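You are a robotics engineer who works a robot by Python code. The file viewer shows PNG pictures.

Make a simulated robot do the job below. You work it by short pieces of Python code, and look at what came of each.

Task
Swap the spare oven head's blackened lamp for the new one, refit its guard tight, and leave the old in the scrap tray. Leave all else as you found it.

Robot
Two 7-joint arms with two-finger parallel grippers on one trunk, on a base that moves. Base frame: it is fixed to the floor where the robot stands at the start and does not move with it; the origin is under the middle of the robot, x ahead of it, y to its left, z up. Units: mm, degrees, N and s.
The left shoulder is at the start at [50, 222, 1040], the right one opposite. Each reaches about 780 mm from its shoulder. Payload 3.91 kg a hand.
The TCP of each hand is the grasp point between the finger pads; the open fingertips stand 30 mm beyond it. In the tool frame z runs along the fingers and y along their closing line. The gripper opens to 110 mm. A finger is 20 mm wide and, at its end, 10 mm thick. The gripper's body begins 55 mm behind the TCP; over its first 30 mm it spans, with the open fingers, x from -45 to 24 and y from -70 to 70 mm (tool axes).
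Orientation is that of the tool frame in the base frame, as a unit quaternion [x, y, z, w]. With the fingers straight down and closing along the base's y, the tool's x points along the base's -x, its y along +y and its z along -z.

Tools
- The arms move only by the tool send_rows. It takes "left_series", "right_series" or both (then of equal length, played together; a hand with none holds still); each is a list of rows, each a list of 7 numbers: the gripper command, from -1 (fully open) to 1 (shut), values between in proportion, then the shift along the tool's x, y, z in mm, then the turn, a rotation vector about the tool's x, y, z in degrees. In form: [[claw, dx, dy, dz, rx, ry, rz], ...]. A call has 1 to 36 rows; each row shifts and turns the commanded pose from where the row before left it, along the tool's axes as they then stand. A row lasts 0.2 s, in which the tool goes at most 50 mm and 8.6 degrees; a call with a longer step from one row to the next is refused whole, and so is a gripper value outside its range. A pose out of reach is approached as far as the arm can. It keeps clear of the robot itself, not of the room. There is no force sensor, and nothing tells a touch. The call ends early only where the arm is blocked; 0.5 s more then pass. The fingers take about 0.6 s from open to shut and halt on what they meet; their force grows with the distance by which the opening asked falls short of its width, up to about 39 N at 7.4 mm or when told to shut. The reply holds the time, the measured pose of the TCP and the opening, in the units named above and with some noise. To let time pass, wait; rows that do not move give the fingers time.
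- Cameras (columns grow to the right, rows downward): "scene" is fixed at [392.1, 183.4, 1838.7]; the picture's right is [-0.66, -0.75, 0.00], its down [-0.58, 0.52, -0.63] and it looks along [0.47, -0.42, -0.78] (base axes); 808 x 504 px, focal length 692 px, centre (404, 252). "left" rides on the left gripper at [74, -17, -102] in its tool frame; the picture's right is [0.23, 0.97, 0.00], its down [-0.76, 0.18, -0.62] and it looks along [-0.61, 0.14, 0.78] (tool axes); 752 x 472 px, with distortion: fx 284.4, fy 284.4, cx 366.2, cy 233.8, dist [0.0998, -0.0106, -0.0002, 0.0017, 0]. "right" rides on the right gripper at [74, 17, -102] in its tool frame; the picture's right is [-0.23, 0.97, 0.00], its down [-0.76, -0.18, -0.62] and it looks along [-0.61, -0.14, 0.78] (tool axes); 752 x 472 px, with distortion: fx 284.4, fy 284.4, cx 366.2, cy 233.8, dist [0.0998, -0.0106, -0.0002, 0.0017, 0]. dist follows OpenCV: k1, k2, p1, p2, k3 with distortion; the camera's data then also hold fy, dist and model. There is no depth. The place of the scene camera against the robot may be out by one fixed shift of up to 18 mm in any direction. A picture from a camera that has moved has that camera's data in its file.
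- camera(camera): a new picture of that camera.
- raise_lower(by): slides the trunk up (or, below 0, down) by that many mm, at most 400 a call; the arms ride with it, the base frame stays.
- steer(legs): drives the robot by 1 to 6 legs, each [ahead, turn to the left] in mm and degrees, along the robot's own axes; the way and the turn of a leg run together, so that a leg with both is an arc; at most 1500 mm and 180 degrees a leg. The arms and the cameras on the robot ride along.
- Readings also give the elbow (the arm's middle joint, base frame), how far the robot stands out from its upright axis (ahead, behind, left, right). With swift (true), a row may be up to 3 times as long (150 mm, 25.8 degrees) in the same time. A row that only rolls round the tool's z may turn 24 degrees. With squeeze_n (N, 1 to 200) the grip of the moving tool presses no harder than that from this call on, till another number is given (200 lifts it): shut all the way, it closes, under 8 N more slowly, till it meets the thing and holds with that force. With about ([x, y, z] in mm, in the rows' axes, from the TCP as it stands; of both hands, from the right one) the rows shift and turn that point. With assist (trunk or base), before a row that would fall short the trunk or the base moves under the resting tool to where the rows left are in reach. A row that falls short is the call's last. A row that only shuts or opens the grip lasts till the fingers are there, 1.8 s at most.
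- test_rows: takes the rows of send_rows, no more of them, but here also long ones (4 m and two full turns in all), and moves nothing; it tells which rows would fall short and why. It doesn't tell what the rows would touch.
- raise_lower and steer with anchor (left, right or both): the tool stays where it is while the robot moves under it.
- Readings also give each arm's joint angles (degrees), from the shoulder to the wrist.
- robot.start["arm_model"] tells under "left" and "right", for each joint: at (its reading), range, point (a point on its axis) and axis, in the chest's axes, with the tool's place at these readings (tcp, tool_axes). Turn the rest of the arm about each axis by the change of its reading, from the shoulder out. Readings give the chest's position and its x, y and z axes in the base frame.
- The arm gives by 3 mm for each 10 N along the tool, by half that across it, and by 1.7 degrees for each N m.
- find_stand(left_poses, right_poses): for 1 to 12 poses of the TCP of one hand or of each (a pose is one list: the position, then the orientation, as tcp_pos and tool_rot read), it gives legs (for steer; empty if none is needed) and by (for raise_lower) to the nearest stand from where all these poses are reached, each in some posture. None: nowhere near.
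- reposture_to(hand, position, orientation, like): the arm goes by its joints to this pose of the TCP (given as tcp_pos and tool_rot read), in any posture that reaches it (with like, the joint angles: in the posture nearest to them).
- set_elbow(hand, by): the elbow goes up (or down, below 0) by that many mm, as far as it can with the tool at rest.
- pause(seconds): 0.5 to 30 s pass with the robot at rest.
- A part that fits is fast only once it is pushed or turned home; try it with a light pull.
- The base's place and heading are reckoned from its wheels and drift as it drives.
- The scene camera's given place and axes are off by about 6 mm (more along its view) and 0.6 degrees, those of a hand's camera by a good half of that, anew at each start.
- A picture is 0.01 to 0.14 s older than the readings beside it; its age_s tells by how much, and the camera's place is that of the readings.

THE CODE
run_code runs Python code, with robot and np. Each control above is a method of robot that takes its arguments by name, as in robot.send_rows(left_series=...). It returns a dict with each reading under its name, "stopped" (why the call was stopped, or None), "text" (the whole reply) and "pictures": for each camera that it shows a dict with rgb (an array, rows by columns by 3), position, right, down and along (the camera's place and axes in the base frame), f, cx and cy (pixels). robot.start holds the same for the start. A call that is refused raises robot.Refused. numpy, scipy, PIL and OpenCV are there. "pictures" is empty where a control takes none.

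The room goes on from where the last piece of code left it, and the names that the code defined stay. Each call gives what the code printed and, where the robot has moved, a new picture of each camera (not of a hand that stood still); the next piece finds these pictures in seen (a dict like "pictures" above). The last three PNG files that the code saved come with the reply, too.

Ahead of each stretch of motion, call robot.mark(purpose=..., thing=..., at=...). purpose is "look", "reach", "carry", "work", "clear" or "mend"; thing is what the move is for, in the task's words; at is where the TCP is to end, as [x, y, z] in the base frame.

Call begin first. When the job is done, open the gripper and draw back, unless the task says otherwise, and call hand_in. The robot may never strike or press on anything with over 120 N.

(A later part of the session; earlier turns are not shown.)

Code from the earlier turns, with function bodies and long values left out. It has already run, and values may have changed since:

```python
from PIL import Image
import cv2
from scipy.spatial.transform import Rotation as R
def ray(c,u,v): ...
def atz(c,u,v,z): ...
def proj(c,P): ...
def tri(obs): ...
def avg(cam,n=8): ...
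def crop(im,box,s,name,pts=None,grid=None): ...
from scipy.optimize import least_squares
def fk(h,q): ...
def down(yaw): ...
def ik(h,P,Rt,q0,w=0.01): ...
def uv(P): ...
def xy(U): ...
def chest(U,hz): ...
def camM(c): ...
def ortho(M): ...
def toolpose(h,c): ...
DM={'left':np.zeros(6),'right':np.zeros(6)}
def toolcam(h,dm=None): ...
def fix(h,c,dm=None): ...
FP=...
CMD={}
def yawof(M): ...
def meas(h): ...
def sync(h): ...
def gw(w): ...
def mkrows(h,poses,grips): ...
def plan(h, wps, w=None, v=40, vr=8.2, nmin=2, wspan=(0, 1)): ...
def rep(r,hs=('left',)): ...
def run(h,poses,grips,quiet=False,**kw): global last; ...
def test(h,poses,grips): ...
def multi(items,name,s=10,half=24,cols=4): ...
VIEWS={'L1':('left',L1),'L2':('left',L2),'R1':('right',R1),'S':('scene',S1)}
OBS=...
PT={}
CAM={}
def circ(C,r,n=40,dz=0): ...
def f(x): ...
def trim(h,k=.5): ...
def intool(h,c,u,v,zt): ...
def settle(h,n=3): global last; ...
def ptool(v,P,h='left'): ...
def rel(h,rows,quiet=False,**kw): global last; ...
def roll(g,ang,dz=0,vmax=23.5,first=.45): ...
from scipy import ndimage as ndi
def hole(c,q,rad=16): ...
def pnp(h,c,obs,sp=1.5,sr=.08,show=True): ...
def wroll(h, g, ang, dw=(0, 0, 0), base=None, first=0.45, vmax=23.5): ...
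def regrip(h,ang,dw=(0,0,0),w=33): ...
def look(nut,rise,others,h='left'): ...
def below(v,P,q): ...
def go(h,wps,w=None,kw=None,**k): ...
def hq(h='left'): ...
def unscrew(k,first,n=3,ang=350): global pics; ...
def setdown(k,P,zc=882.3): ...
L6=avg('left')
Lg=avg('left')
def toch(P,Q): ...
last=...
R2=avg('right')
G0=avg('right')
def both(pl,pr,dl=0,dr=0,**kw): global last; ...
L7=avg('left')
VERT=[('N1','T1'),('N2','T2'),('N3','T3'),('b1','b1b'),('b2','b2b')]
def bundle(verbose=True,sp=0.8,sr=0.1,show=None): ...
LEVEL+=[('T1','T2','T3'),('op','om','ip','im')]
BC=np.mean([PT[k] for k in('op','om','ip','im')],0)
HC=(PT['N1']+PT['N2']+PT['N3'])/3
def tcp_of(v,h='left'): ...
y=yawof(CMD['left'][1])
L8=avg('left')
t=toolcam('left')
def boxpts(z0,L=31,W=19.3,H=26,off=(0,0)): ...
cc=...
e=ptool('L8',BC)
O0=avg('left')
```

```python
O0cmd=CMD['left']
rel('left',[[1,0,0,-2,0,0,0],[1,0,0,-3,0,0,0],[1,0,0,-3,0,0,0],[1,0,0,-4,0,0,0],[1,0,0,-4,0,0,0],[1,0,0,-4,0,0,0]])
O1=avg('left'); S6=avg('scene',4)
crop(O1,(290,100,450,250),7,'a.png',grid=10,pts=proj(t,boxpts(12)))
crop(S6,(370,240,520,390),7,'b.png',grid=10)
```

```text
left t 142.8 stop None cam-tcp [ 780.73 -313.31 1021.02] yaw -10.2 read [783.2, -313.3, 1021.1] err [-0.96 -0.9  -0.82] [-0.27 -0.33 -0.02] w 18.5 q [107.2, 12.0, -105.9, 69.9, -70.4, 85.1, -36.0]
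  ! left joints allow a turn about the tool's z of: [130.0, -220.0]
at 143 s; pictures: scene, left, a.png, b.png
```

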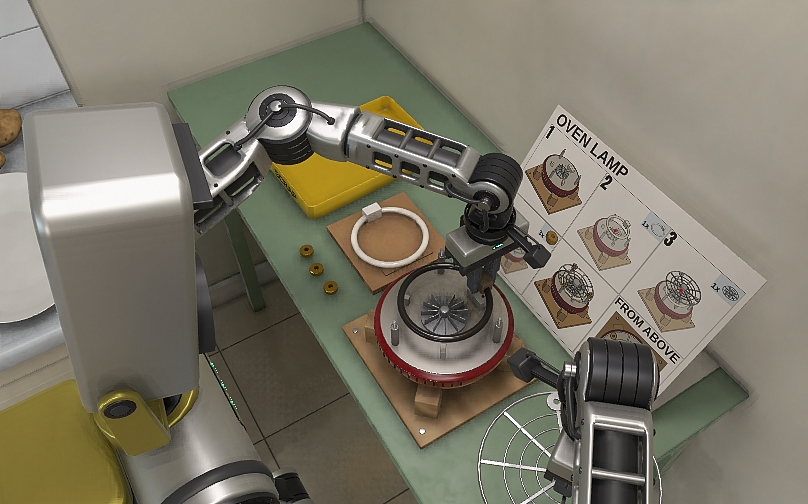

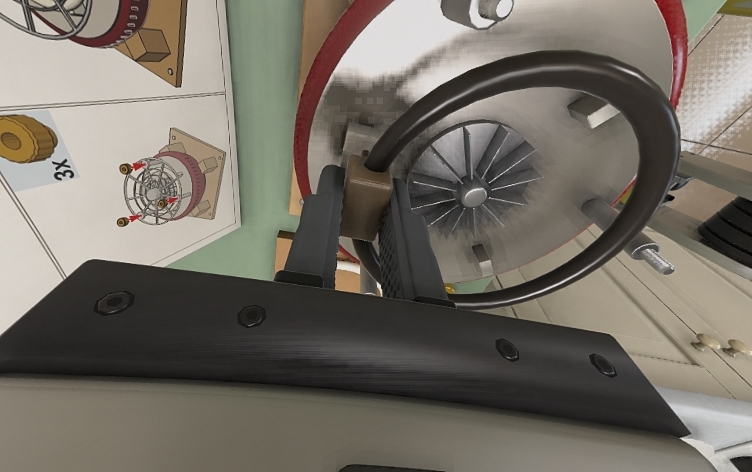

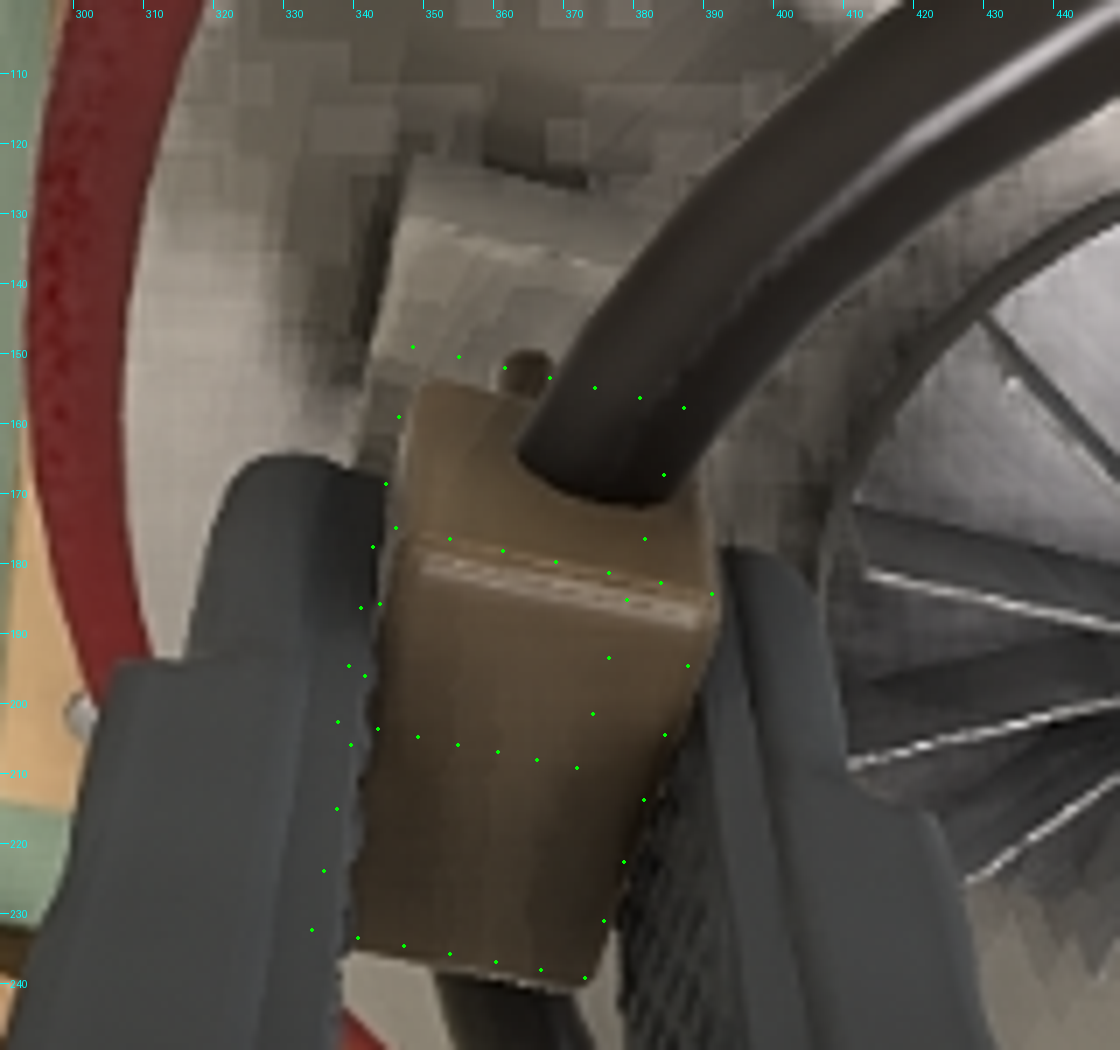

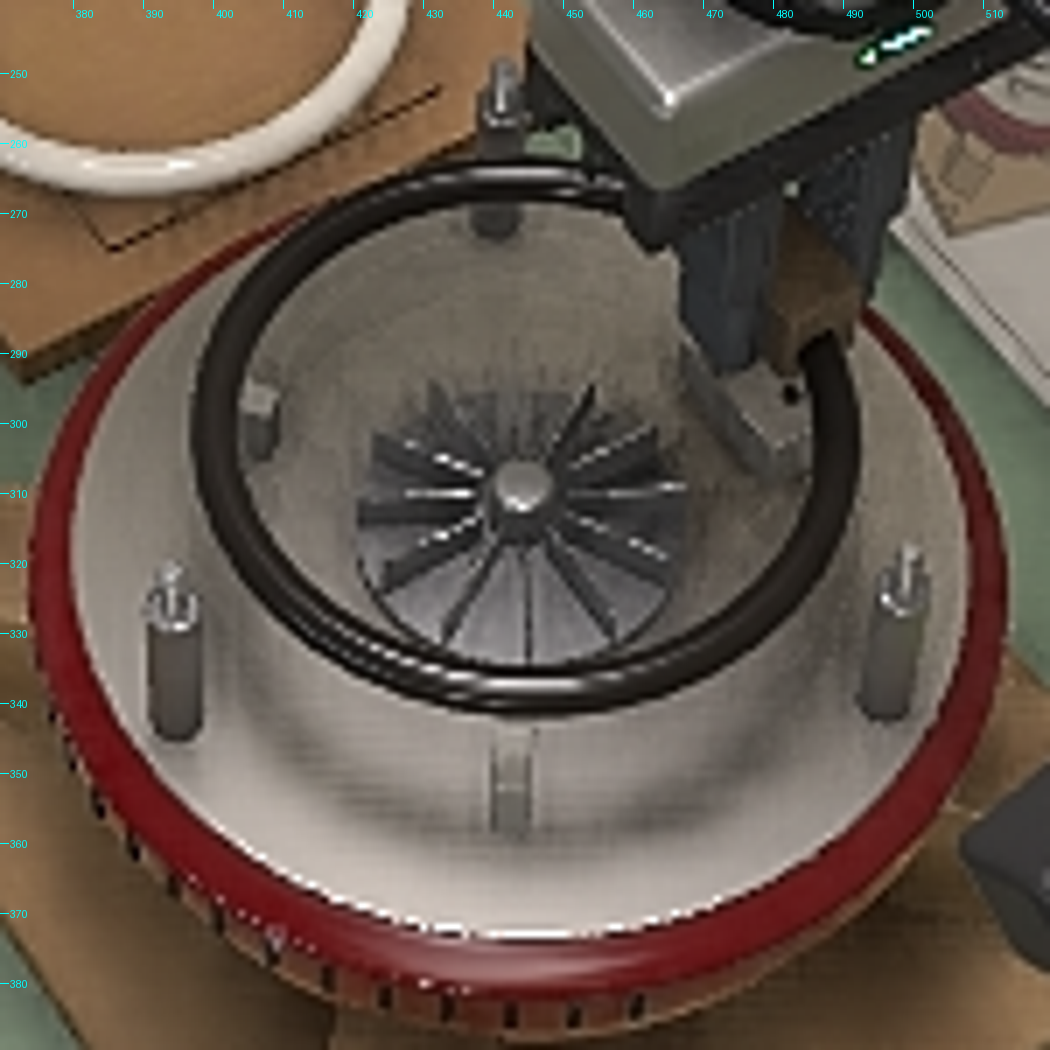

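```python
def onx(q,x):
    o,d=ray(toolcam('left'),*q); return o+d*(x-o[0])/d[0]
print('tube entry',onx((376,163),15.5),'block bottom',onx((350,154.2),15.5),'top',onx((348,177),15.5))
TR=xy([1335,-117,0])[:2]
robot.mark(purpose="carry",thing="blackened lamp to the scrap tray",at=[round(TR[0]),round(TR[1]),889])
CMD['left']=(np.array([781.8,-313.3,1020.4]),CMD['left'][1]); p=CMD['left'][0]
go('left',[((p[0],p[1],1062),0),((840,-316,1082),14),((1080,-335,1060),70),((TR[0]-20,TR[1],990),114),((TR[0],TR[1],945),120)],v=42)
O2=avg('left'); S7=avg('scene')
crop(S7,(250,80,450,230),7,'a.png',grid=10)
crop(S7,(450,260,510,320),12,'b.png',grid=5)
```

```text
tube entry [15.5   3.64 29.37] block bottom [15.5  -8.74 32.64] top [15.5  -8.8  10.61]
left t 146.9 stop None cam-tcp [1295.42 -348.9   946.7 ] yaw 109.8 read [1295.7, -346.8, 946.1] err [ 1.02 -1.86  1.7 ] [-0.1  -0.27 -0.06] w 18.5 q [107.1, 64.8, -121.9, 57.7, -75.3, 80.3, 19.0]
  ! left joints allow a turn about the tool's z of: [190.0, -150.0]
at 147 s; pictures: scene, left, a.png, b.png
```

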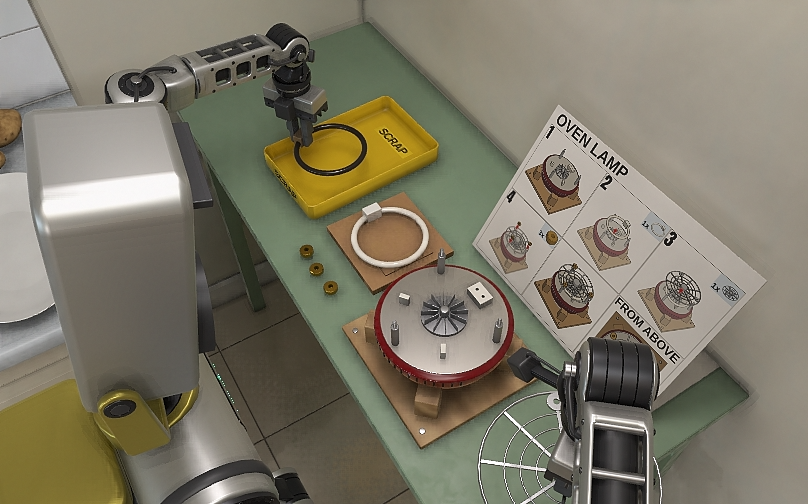

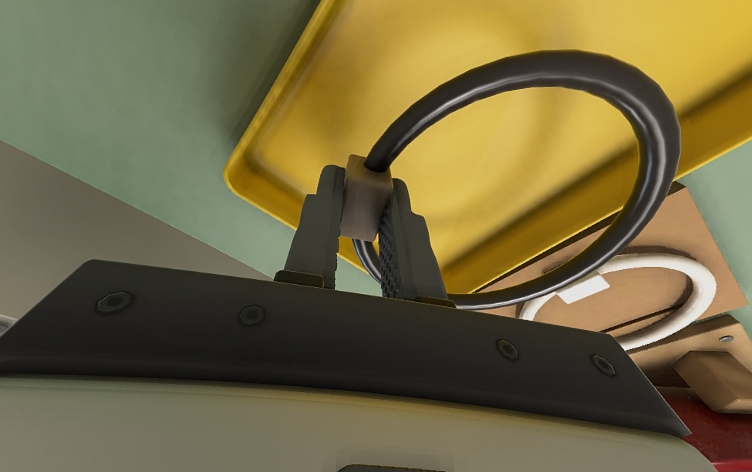

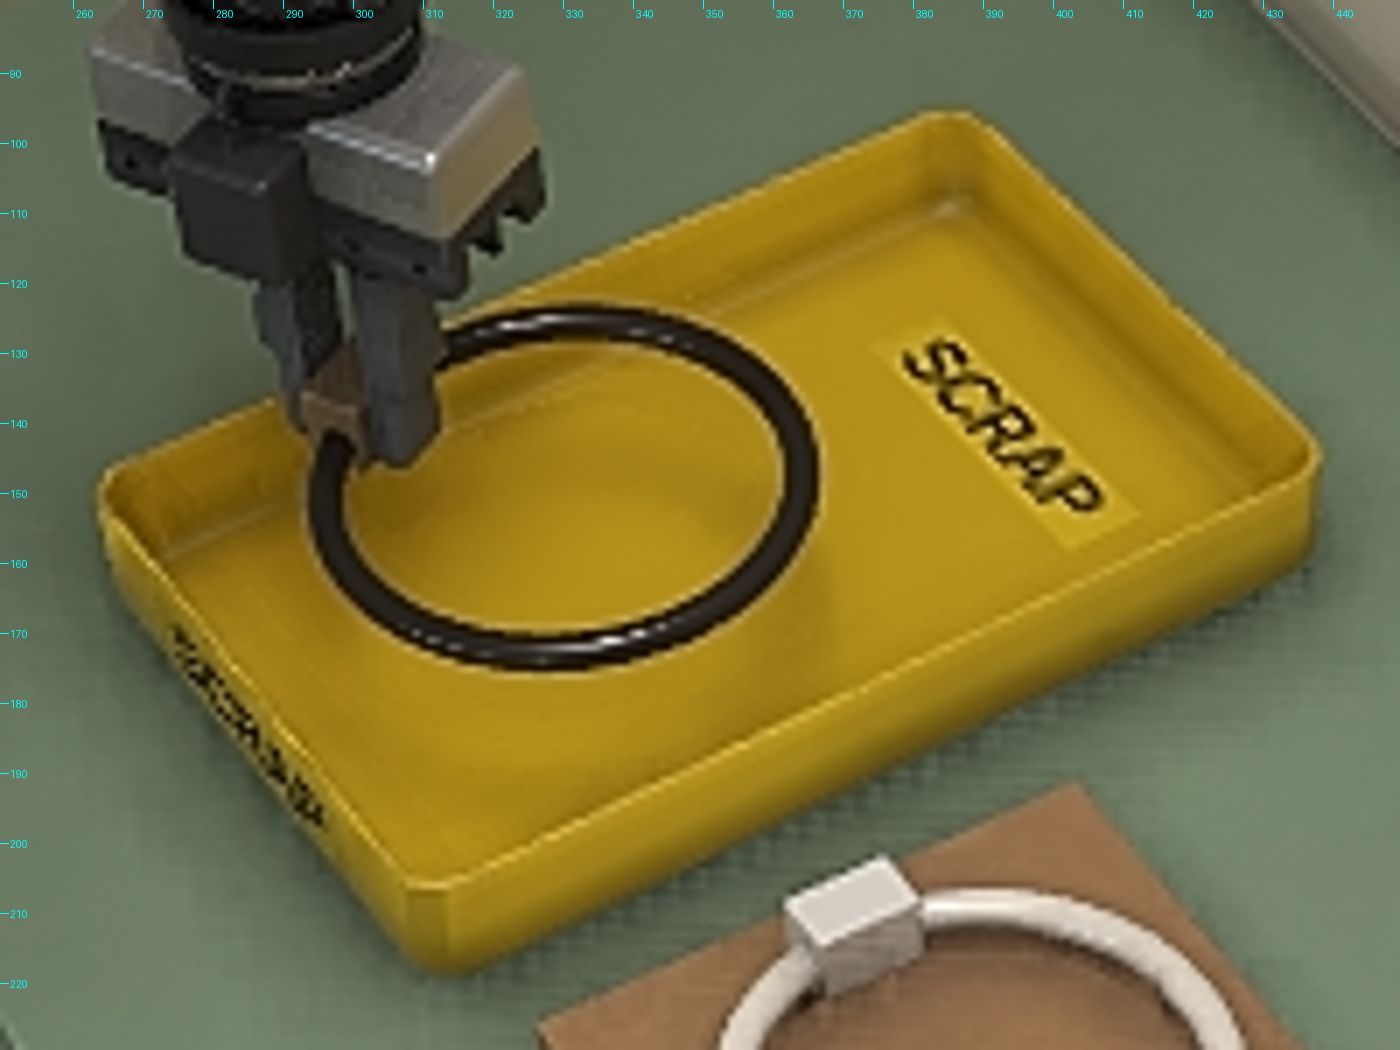

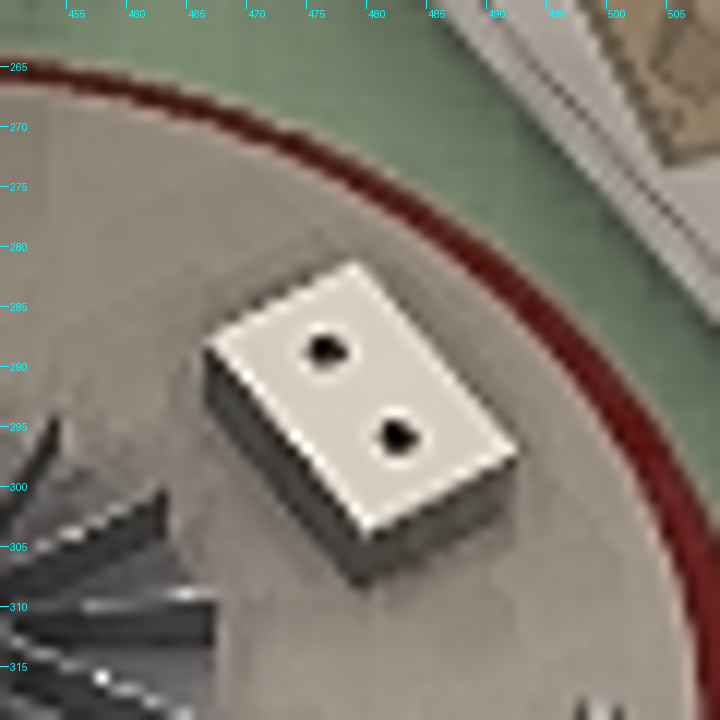

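```python
def flow(c0,c1,mask_pts,win=21):
    g0=cv2.cvtColor(c0['rgb'],cv2.COLOR_RGB2GRAY); g1=cv2.cvtColor(c1['rgb'],cv2.COLOR_RGB2GRAY)
    p0=np.array(mask_pts,np.float32).reshape(-1,1,2)
    p1,st,er=cv2.calcOpticalFlowPyrLK(g0,g1,p0,None,winSize=(win,win),maxLevel=2)
    return p1.reshape(-1,2)
rel('left',[[1,0,0,10,0,0,0],[1,0,0,18,0,0,0],[1,0,0,14,0,0,0],[1,0,0,7,0,0,0]])
D=[avg('left',4)]
Image.fromarray(D[0]['rgb']).resize((1504,944),Image.BICUBIC).save('a.png')
```

```text
left t 148.0 stop None cam-tcp [1295.65 -347.98  896.93] yaw 109.7 read [1297.0, -347.6, 898.6] err [ 1.25 -0.93  0.93] [-0.12 -0.34 -0.15] w 18.5 q [99.6, 63.8, -121.5, 55.9, -73.3, 73.8, 17.8]
  ! left joints allow a turn about the tool's z of: [190.0, -150.0]
at 148 s; pictures: scene, left, a.png
```

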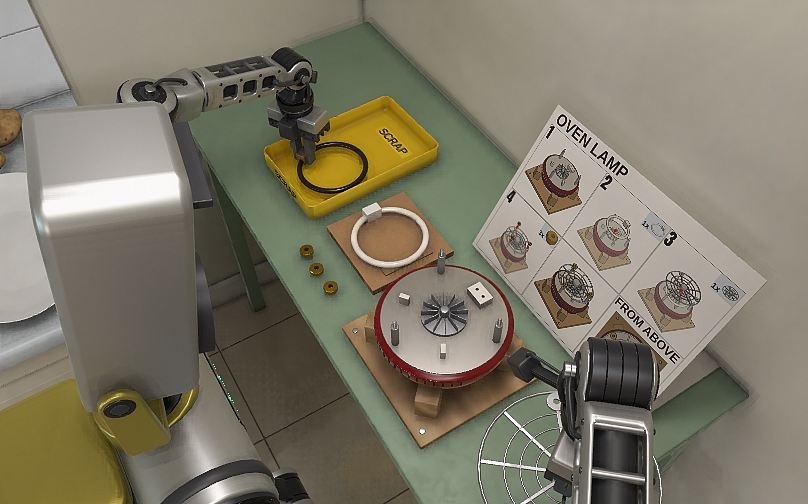

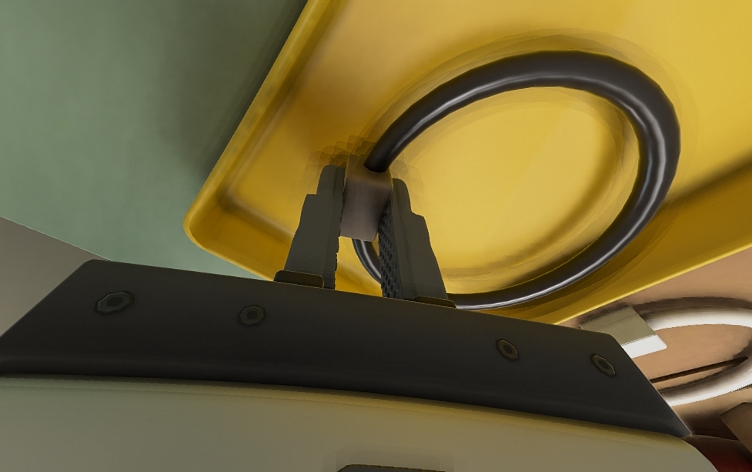

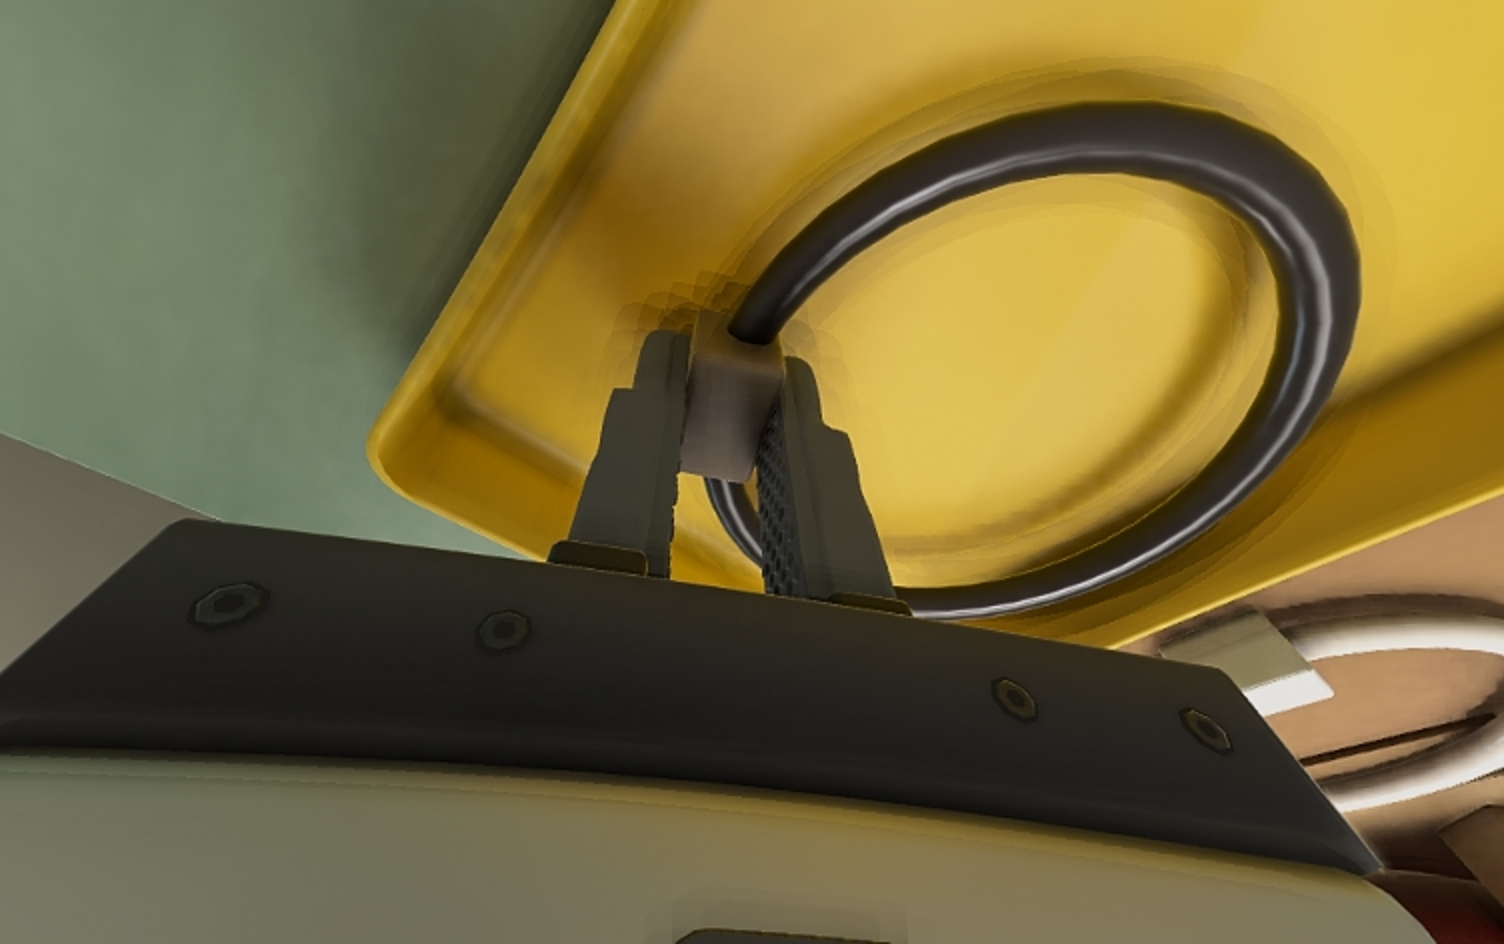

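```python
pts=np.array([(665,347),(657,335),(190,235),(745,359)],float)
c=fix('left',D[0]); W=[atz(c,*pts[0],886),atz(c,*pts[1],886),atz(c,*pts[2],888),atz(c,*pts[3],864)]
J=np.array([proj(c,w+[0,0,1])-proj(c,w) for w in W]); print(J)
for i in range(4):
    rel('left',[[1,0,0,3.5,0,0,0]],quiet=True); D.append(avg('left',4))
    p1=flow(D[-2],D[-1],pts); dz=((p1-pts)*J).sum(1)/(J*J).sum(1); pts=p1.astype(float)
    print(dz,toolpose('left',D[-1])[0],last['left_tcp_pos'],'lamp',(flow(D[0],D[-1],[(560,52),(678,140),(366,166)])-[(560,52),(678,140),(366,166)]).ravel())
    if np.median(dz)<2.2: break
```

```text
[[ 1.45  1.56]
 [ 1.46  1.56]
 [-1.09  1.4 ]
 [ 1.51  1.34]]
[2.68 2.39 2.55 2.34] [1296.71 -348.86  894.66] [1296.9, -347.8, 895.7] lamp [-72.72   9.11   0.14   0.92  -0.1    0.01]
[0.55 0.51 0.05 0.63] [1296.02 -348.74  893.84] [1296.8, -347.7, 895.7] lamp [-48.39   4.03   0.08   1.75  -0.03  -0.03]
at 149 s; pictures: scene
```

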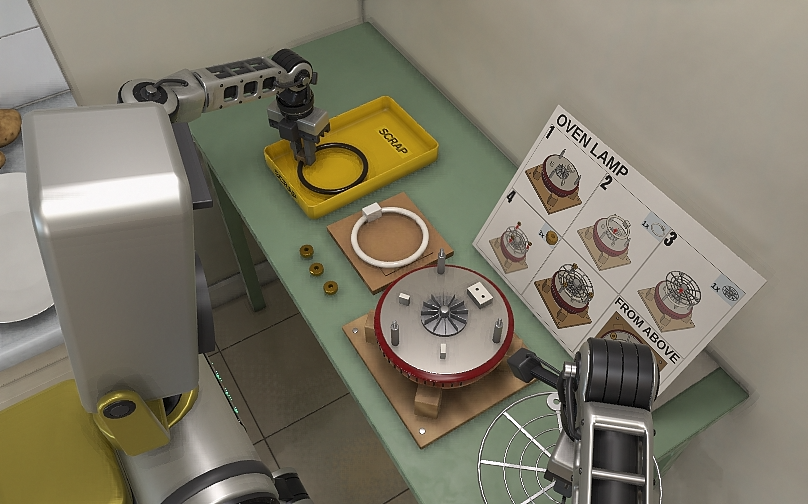

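```python
def about_rows(h,g,piv,rv,n,dw=(0,0,0)):
    p,Q=CMD[h]; c=p+Q.apply(piv); ps=[]
    for i in range(1,n+1):
        Qi=Q*R.from_rotvec(np.radians(np.array(rv,float))*i/n); ps.append((c+np.array(dw)*i/n-Qi.apply(piv),Qi))
    return ps,[g]*n
ps,gs=about_rows('left',1,[0,0,44],[4.7,0,0],2,(0,0,3))
run('left',ps,gs,quiet=True)
robot.mark(purpose="clear",thing="blackened lamp in the scrap tray",at=[round(TR[0]),round(TR[1]),950])
rel('left',[[gw(32),0,0,0,0,0,0]])
D1=avg('left',4)
Image.fromarray(D1['rgb']).save('a.png')
NB=np.mean([PT[k] for k in('k1','k2','k3','k4')],0); print(NB)
```

```text
left t 150.5 stop None cam-tcp [1290.5  -349.39  894.19] yaw 109.9 read [1292.2, -349.2, 895.8] err [-0.51 -1.12  2.34] [-0.37 -0.24  0.03] w 31.8 q [100.0, 62.1, -123.1, 57.5, -77.2, 73.9, 22.1]
  ! left joints allow a turn about the tool's z of: [190.0, -150.0]
[1086.61 -349.48  886.15]
at 151 s; pictures: scene, left, a.png
```

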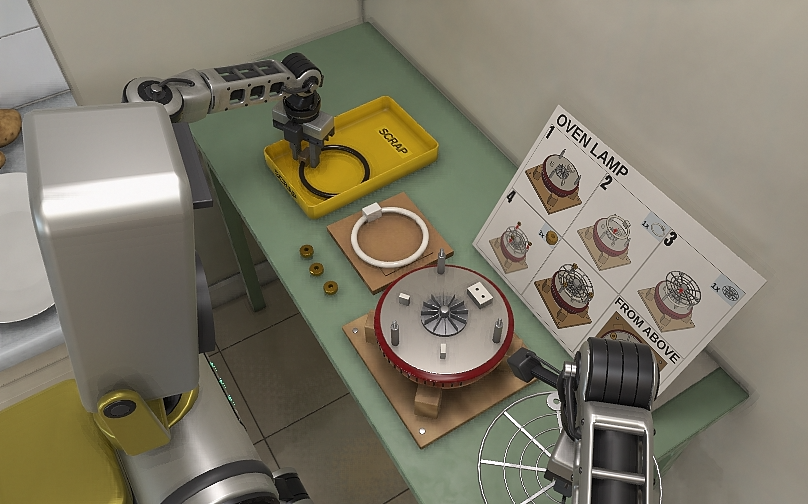

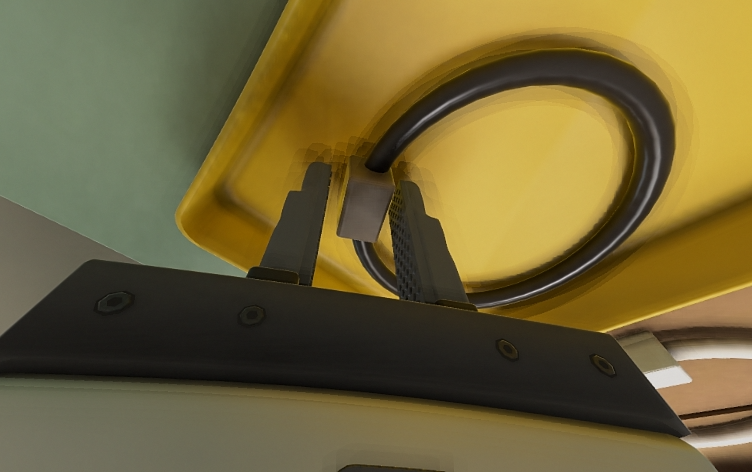

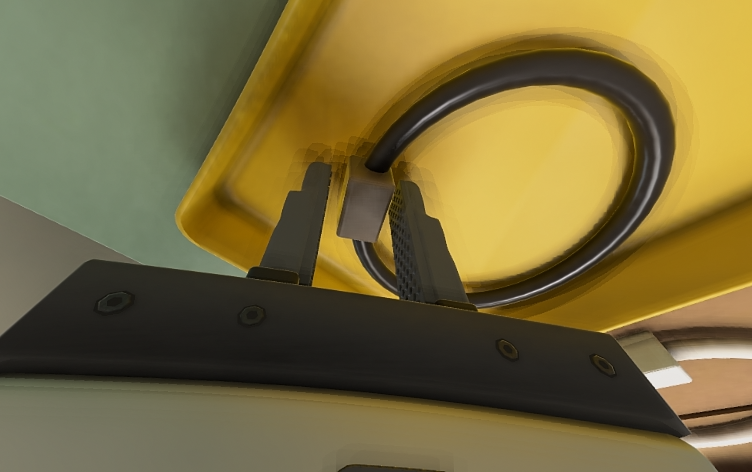

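```python
trim('left',.7); p=CMD['left'][0]; y=yawof(CMD['left'][1]); ax=CMD['left'][1].apply([0,0,-1])
robot.mark(purpose="reach",thing="new lamp's plug block",at=[1087,-349,897])
go('left',[(p+ax*32,0),((1235,-349,972),(81-y)*.3),((1130,-349,968),(81-y)*.9),((NB[0],NB[1],948),81-y)],w=34,v=36)
L9=avg('left'); c=fix('left',L9)
crop(L9,(290,100,450,250),7,'a.png',grid=10,pts=proj(c,[PT[k] for k in('k1','k2','k3','k4')]))
```

```text
left t 152.9 stop None cam-tcp [1085.83 -349.14  947.2 ] yaw 80.9 read [1086.5, -347.4, 948.9] err [-0.77  0.34 -0.8 ] [ 0.   -0.07 -0.1 ] w 33.8 q [106.8, 53.4, -117.7, 81.9, -77.9, 77.8, 25.3]
  ! left joints allow a turn about the tool's z of: [190.0, -150.0]
at 153 s; pictures: scene, left, a.png
```

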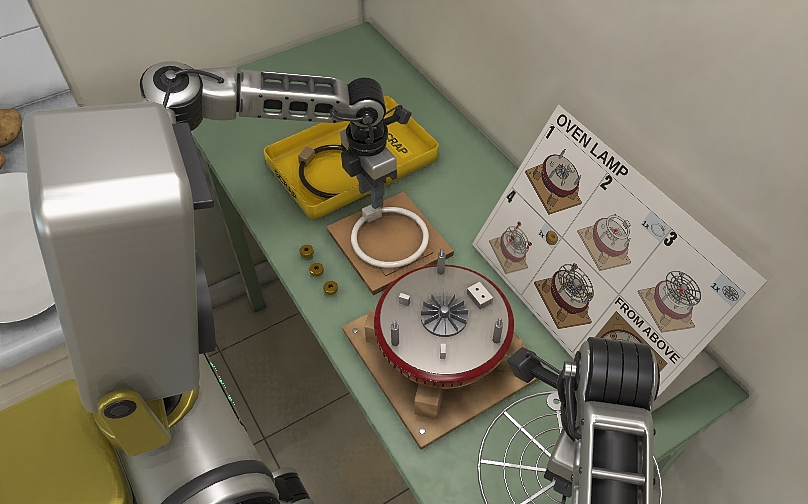

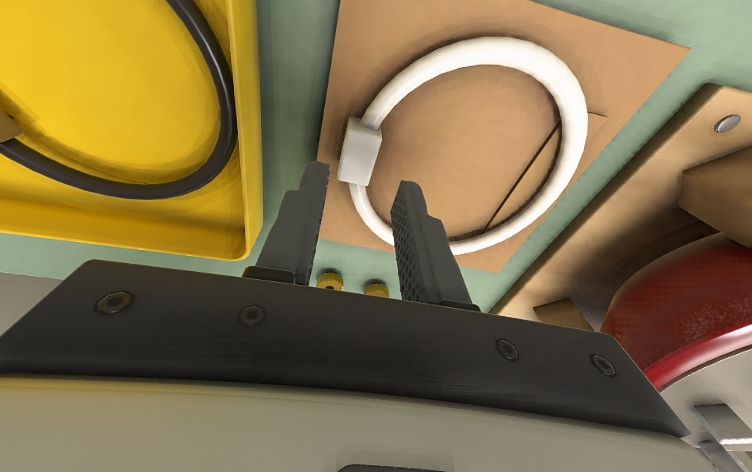

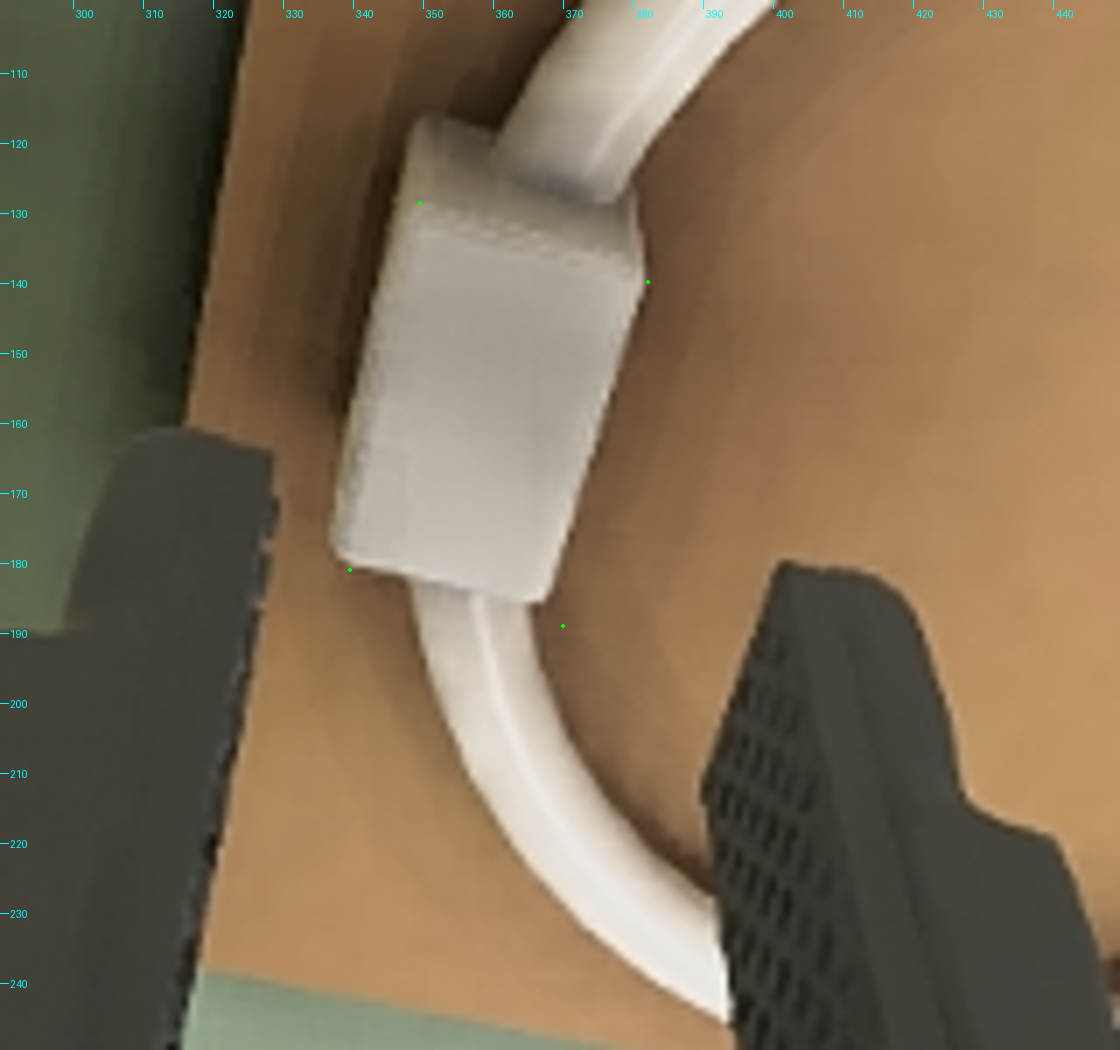

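```python
VIEWS['L9']=('left',L9); OBS['L9']=dict(k3=(346.7,128.5),k2=(382,136.5),k1=(367.3,186),k4=(336.2,179.3),b2=(690,48),b1=(499,272),s4=(727.5,123.5))
bundle(show='kbT')
NB=np.mean([PT[k] for k in('k1','k2','k3','k4')],0); print(NB,np.degrees(np.arctan2(*(PT['k1']+PT['k4']-PT['k2']-PT['k3'])[1::-1])),ptool('L9',NB))
from scipy.ndimage import map_coordinates
def ringfit(c,img,C0,R0_,rt0,angs,dark,fixr=False):
    # fit a torus (centre, tilt) to its silhouette edges; c is a camera in any frame whose z is along the ring's axis
    g=ndi.gaussian_filter(img.astype(float),(.7,.7,0))
    def edges(x):
        C=x[:3];Rr,rt=x[3:5]; Q=R.from_rotvec([np.radians(x[5]),np.radians(x[6]),0])
        a=np.radians(angs); e=Q.apply(np.c_[np.cos(a),np.sin(a),0*a]); tg=Q.apply(np.c_[-np.sin(a),np.cos(a),0*a])
        P=C+Rr*e; v=P-c['position']; n=np.cross(tg,v); n/=np.linalg.norm(n,axis=1)[:,None]
        A=proj(c,P+rt*n);B=proj(c,P-rt*n); T=proj(c,P+tg)-proj(c,P); N=np.c_[-T[:,1],T[:,0]]; N/=np.linalg.norm(N,axis=1)[:,None]
        N*=np.sign(((A-B)*N).sum(1))[:,None]
        return np.r_[A,B],np.r_[N,-N]
    x=np.r_[C0,R0_,rt0,0,0]; x0=x.copy()
    for rng in(9,5,3,2):
        E,N=edges(x); s=np.arange(-rng,rng+.01,.25); pts=E[:,None]+s[None,:,None]*N[:,None]
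        prof=np.stack([map_coordinates(g[...,k],[pts[...,1],pts[...,0]],order=1) for k in range(3)],-1)
        gr=np.gradient(prof.sum(-1) if dark else prof[...,2],axis=1)*(1 if dark else -1)
        M=E+s[gr.argmax(1)][:,None]*N
        def f(x):
            E2,N2=edges(x); return np.r_[((E2-M)*N2).sum(1),(x[3]-R0_)/(.02 if fixr else 3),(x[5:]-x0[5:])/3]
        r=least_squares(f,x,loss='cauchy',f_scale=.5); x=r.x
    return x,np.median(np.abs(r.fun)),M
t=toolcam('left')
xo,e,M=ringfit(t,O2['rgb'],[0,66,27],66,5,np.r_[np.arange(-66,160,5)],True,True); print('old in tool',xo,e)
crop(O2,(330,30,700,320),3.5,'a.png',pts=M)
xn,e,M=ringfit(t,L9['rgb'],[1,65,78],66,5,np.r_[np.arange(-66,185,5)],False,True); print('new in tool',xn,e)
crop(L9,(330,20,620,280),4.5,'b.png',pts=M)
```

```text
L1 d [ 0.34 -0.79  0.36 -0.1  -0.03 -0.08] rms 0.44 worst k1 1.5
L2 d [ 0.77  0.57 -0.11 -0.02  0.    0.1 ] rms 0.24 worst k1 0.6
R1 d [ 0.03  0.19 -0.15  0.    0.01  0.02] rms 0.17 worst N3 0.2
S d [ 0.88  1.43 -0.07  0.42 -0.22 -0.47] rms 0.28 worst ip 1.1
L3 d [-0.28 -0.44 -0.16  0.08 -0.02  0.17] rms 0.25 worst b2b 0.7
L4 d [-0.94 -0.39  0.26 -0.01 -0.   -0.01] rms 0.05 worst b1 0.1
L5 d [-0.27 -0.14  0.34  0.01 -0.   -0.02] rms 0.08 worst N1 0.2
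L7 d [-0.82  0.64 -0.09  0.01  0.   -0.  ] rms 0.36 worst om 0.9
Lg d [ 0.25 -0.83 -0.41 -0.    0.01 -0.01] rms 0.28 worst om 0.6
R2 d [ 0.69  1.18  0.27  0.02 -0.02 -0.01] rms 0.28 worst T3 0.6
G0 d [ 0.22  0.7  -1.   -0.    0.01 -0.01] rms 0.07 worst T2 0.1
L6 d [-0.09 -0.59  0.25 -0.01  0.    0.  ] rms 0.07 worst N3 0.1
L9 d [-0.    0.02  0.32 -0.03  0.04 -0.07] rms 0.42 worst k2 1.0
{'left': array([-3.21,  1.69,  7.8 , -0.63, -0.27, -0.1 ]), 'right': array([-0.89, -0.93,  1.73,  0.03,  0.05, -0.07])} [0.36 0.34 0.44 0.09 0.1  0.11]
T1 [ 859.13 -305.05 1009.82] [0.35 0.41 0.69]
T2 [ 809.29 -163.15 1009.88] [0.37 0.37 0.68]
T3 [ 711.59 -276.74 1009.74] [0.46 0.43 0.71]
b1 [ 956.19 -239.16  861.73] [0.46 0.47 0.86]
b1b [ 956.19 -239.14  849.15] [0.46 0.48 0.98]
b2 [ 925.18 -404.94  861.6 ] [0.51 0.59 0.84]
b2b [ 925.13 -404.95  849.17] [0.52 0.61 0.97]
b3 [1096.66 -438.96  861.65] [0.84 0.96 0.87]
b4 [1126.78 -271.85  861.65] [1.02 0.91 0.87]
k1 [1080.71 -332.87  884.9 ] [0.61 0.6  0.77]
k2 [1075.89 -363.8   885.04] [0.64 0.61 0.79]
k3 [1094.76 -367.07  885.03] [0.66 0.64 0.81]
k4 [1100.31 -336.28  884.99] [0.66 0.66 0.8 ]
[1087.92 -350.    884.99] 80.45611726575639 [ 0.51 -2.16 62.53]
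old in tool [-0.3  68.98 28.25 66.    5.46 -2.23  1.22] 0.49228010984254916
new in tool [-1.88 63.94 76.52 66.    5.38  0.13  0.03] 0.17901892190309118
at 153 s; pictures: a.png, b.png
```

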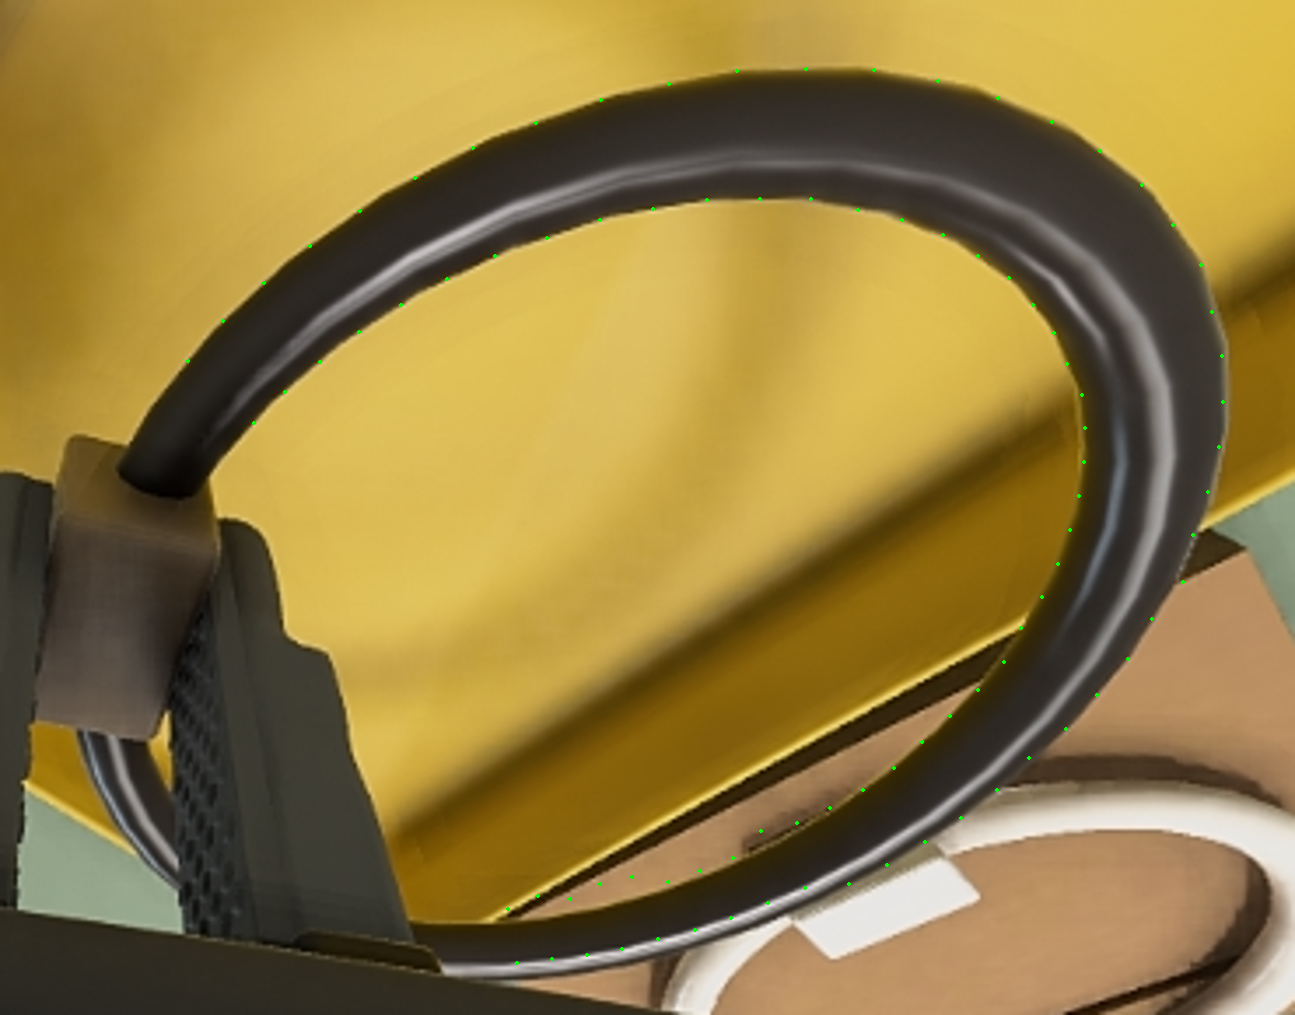

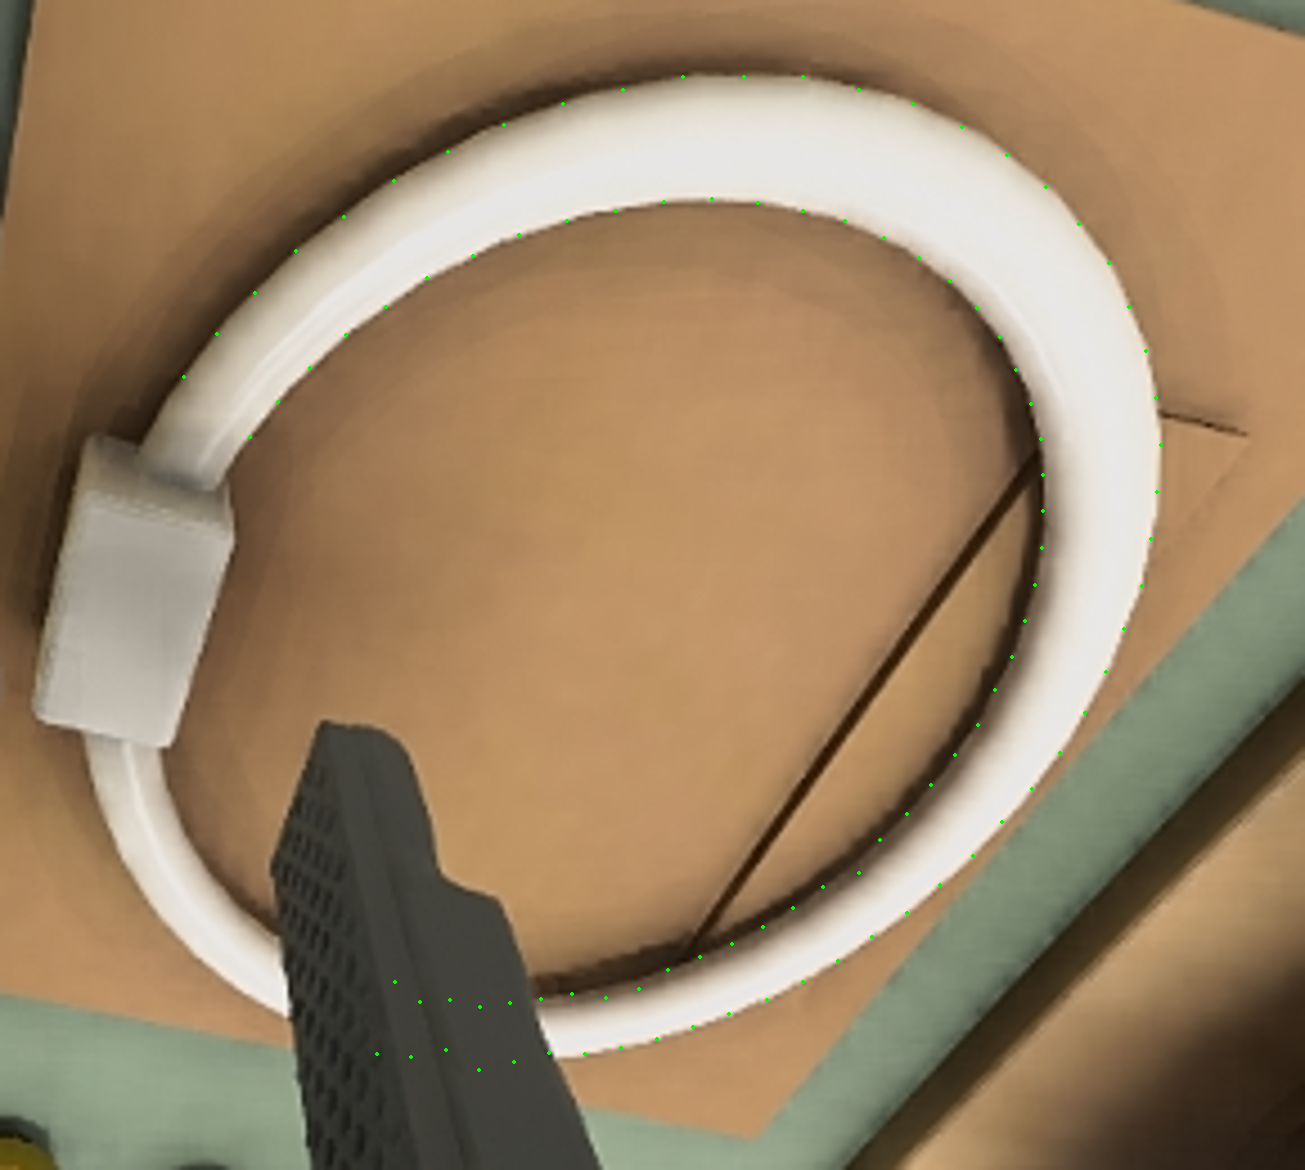

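```python
CMD['left']=tcp_of('L9'); y=yawof(CMD['left'][1])
go('left',[((NB[0],NB[1],918),79.6-y),((NB[0],NB[1],NB[2]+11.3),79.6-y)],w=32,v=20)
L10=avg('left'); t=toolcam('left')
crop(L10,(290,120,450,270),7,'a.png',grid=10,pts=proj(t,boxpts(10.6,H=22.5)))
xn,e,M=ringfit(t,L10['rgb'],[0,66,25],66,5.4,np.r_[np.arange(-66,160,5)],False,True); print('new in tool',xn,e)
xo,e,M=ringfit(t,D[0]['rgb'],[0,66,25],66,5.4,np.r_[np.arange(-66,160,5)],True,True); print('old in tool',xo,e)
xo,e,M=ringfit(t,O1['rgb'],[0,66,25],66,5.4,np.r_[np.arange(-66,160,5)],True,True); print('old in tool',xo,e)
xo,e,M=ringfit(t,O0['rgb'],[0,66,25],66,5.4,np.r_[np.arange(-66,160,5)],True,True); print('old in tool',xo,e)
```

```text
left t 154.2 stop None cam-tcp [1089.35 -350.43  896.63] yaw 79.4 read [1088.0, -349.6, 896.5] err [ 1.43 -0.43  0.34] [-0.05 -0.06 -0.15] w 32.3 q [100.5, 52.5, -118.3, 80.2, -79.9, 71.7, 23.6]
  ! left joints allow a turn about the tool's z of: [190.0, -150.0]
new in tool [-0.64 66.15 25.78 66.    5.45  0.05 -0.11] 0.22407078329296526
old in tool [-0.03 66.   23.   66.    5.17  0.34  0.51] 0.267652555915977
old in tool [-0.2  66.61 23.89 66.    5.27 -0.25  0.36] 0.24136432047610445
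old in tool [-0.22 66.25 23.22 66.    5.18 -0.07  0.52] 0.2454886726443638
at 154 s; pictures: scene, left, a.png
```

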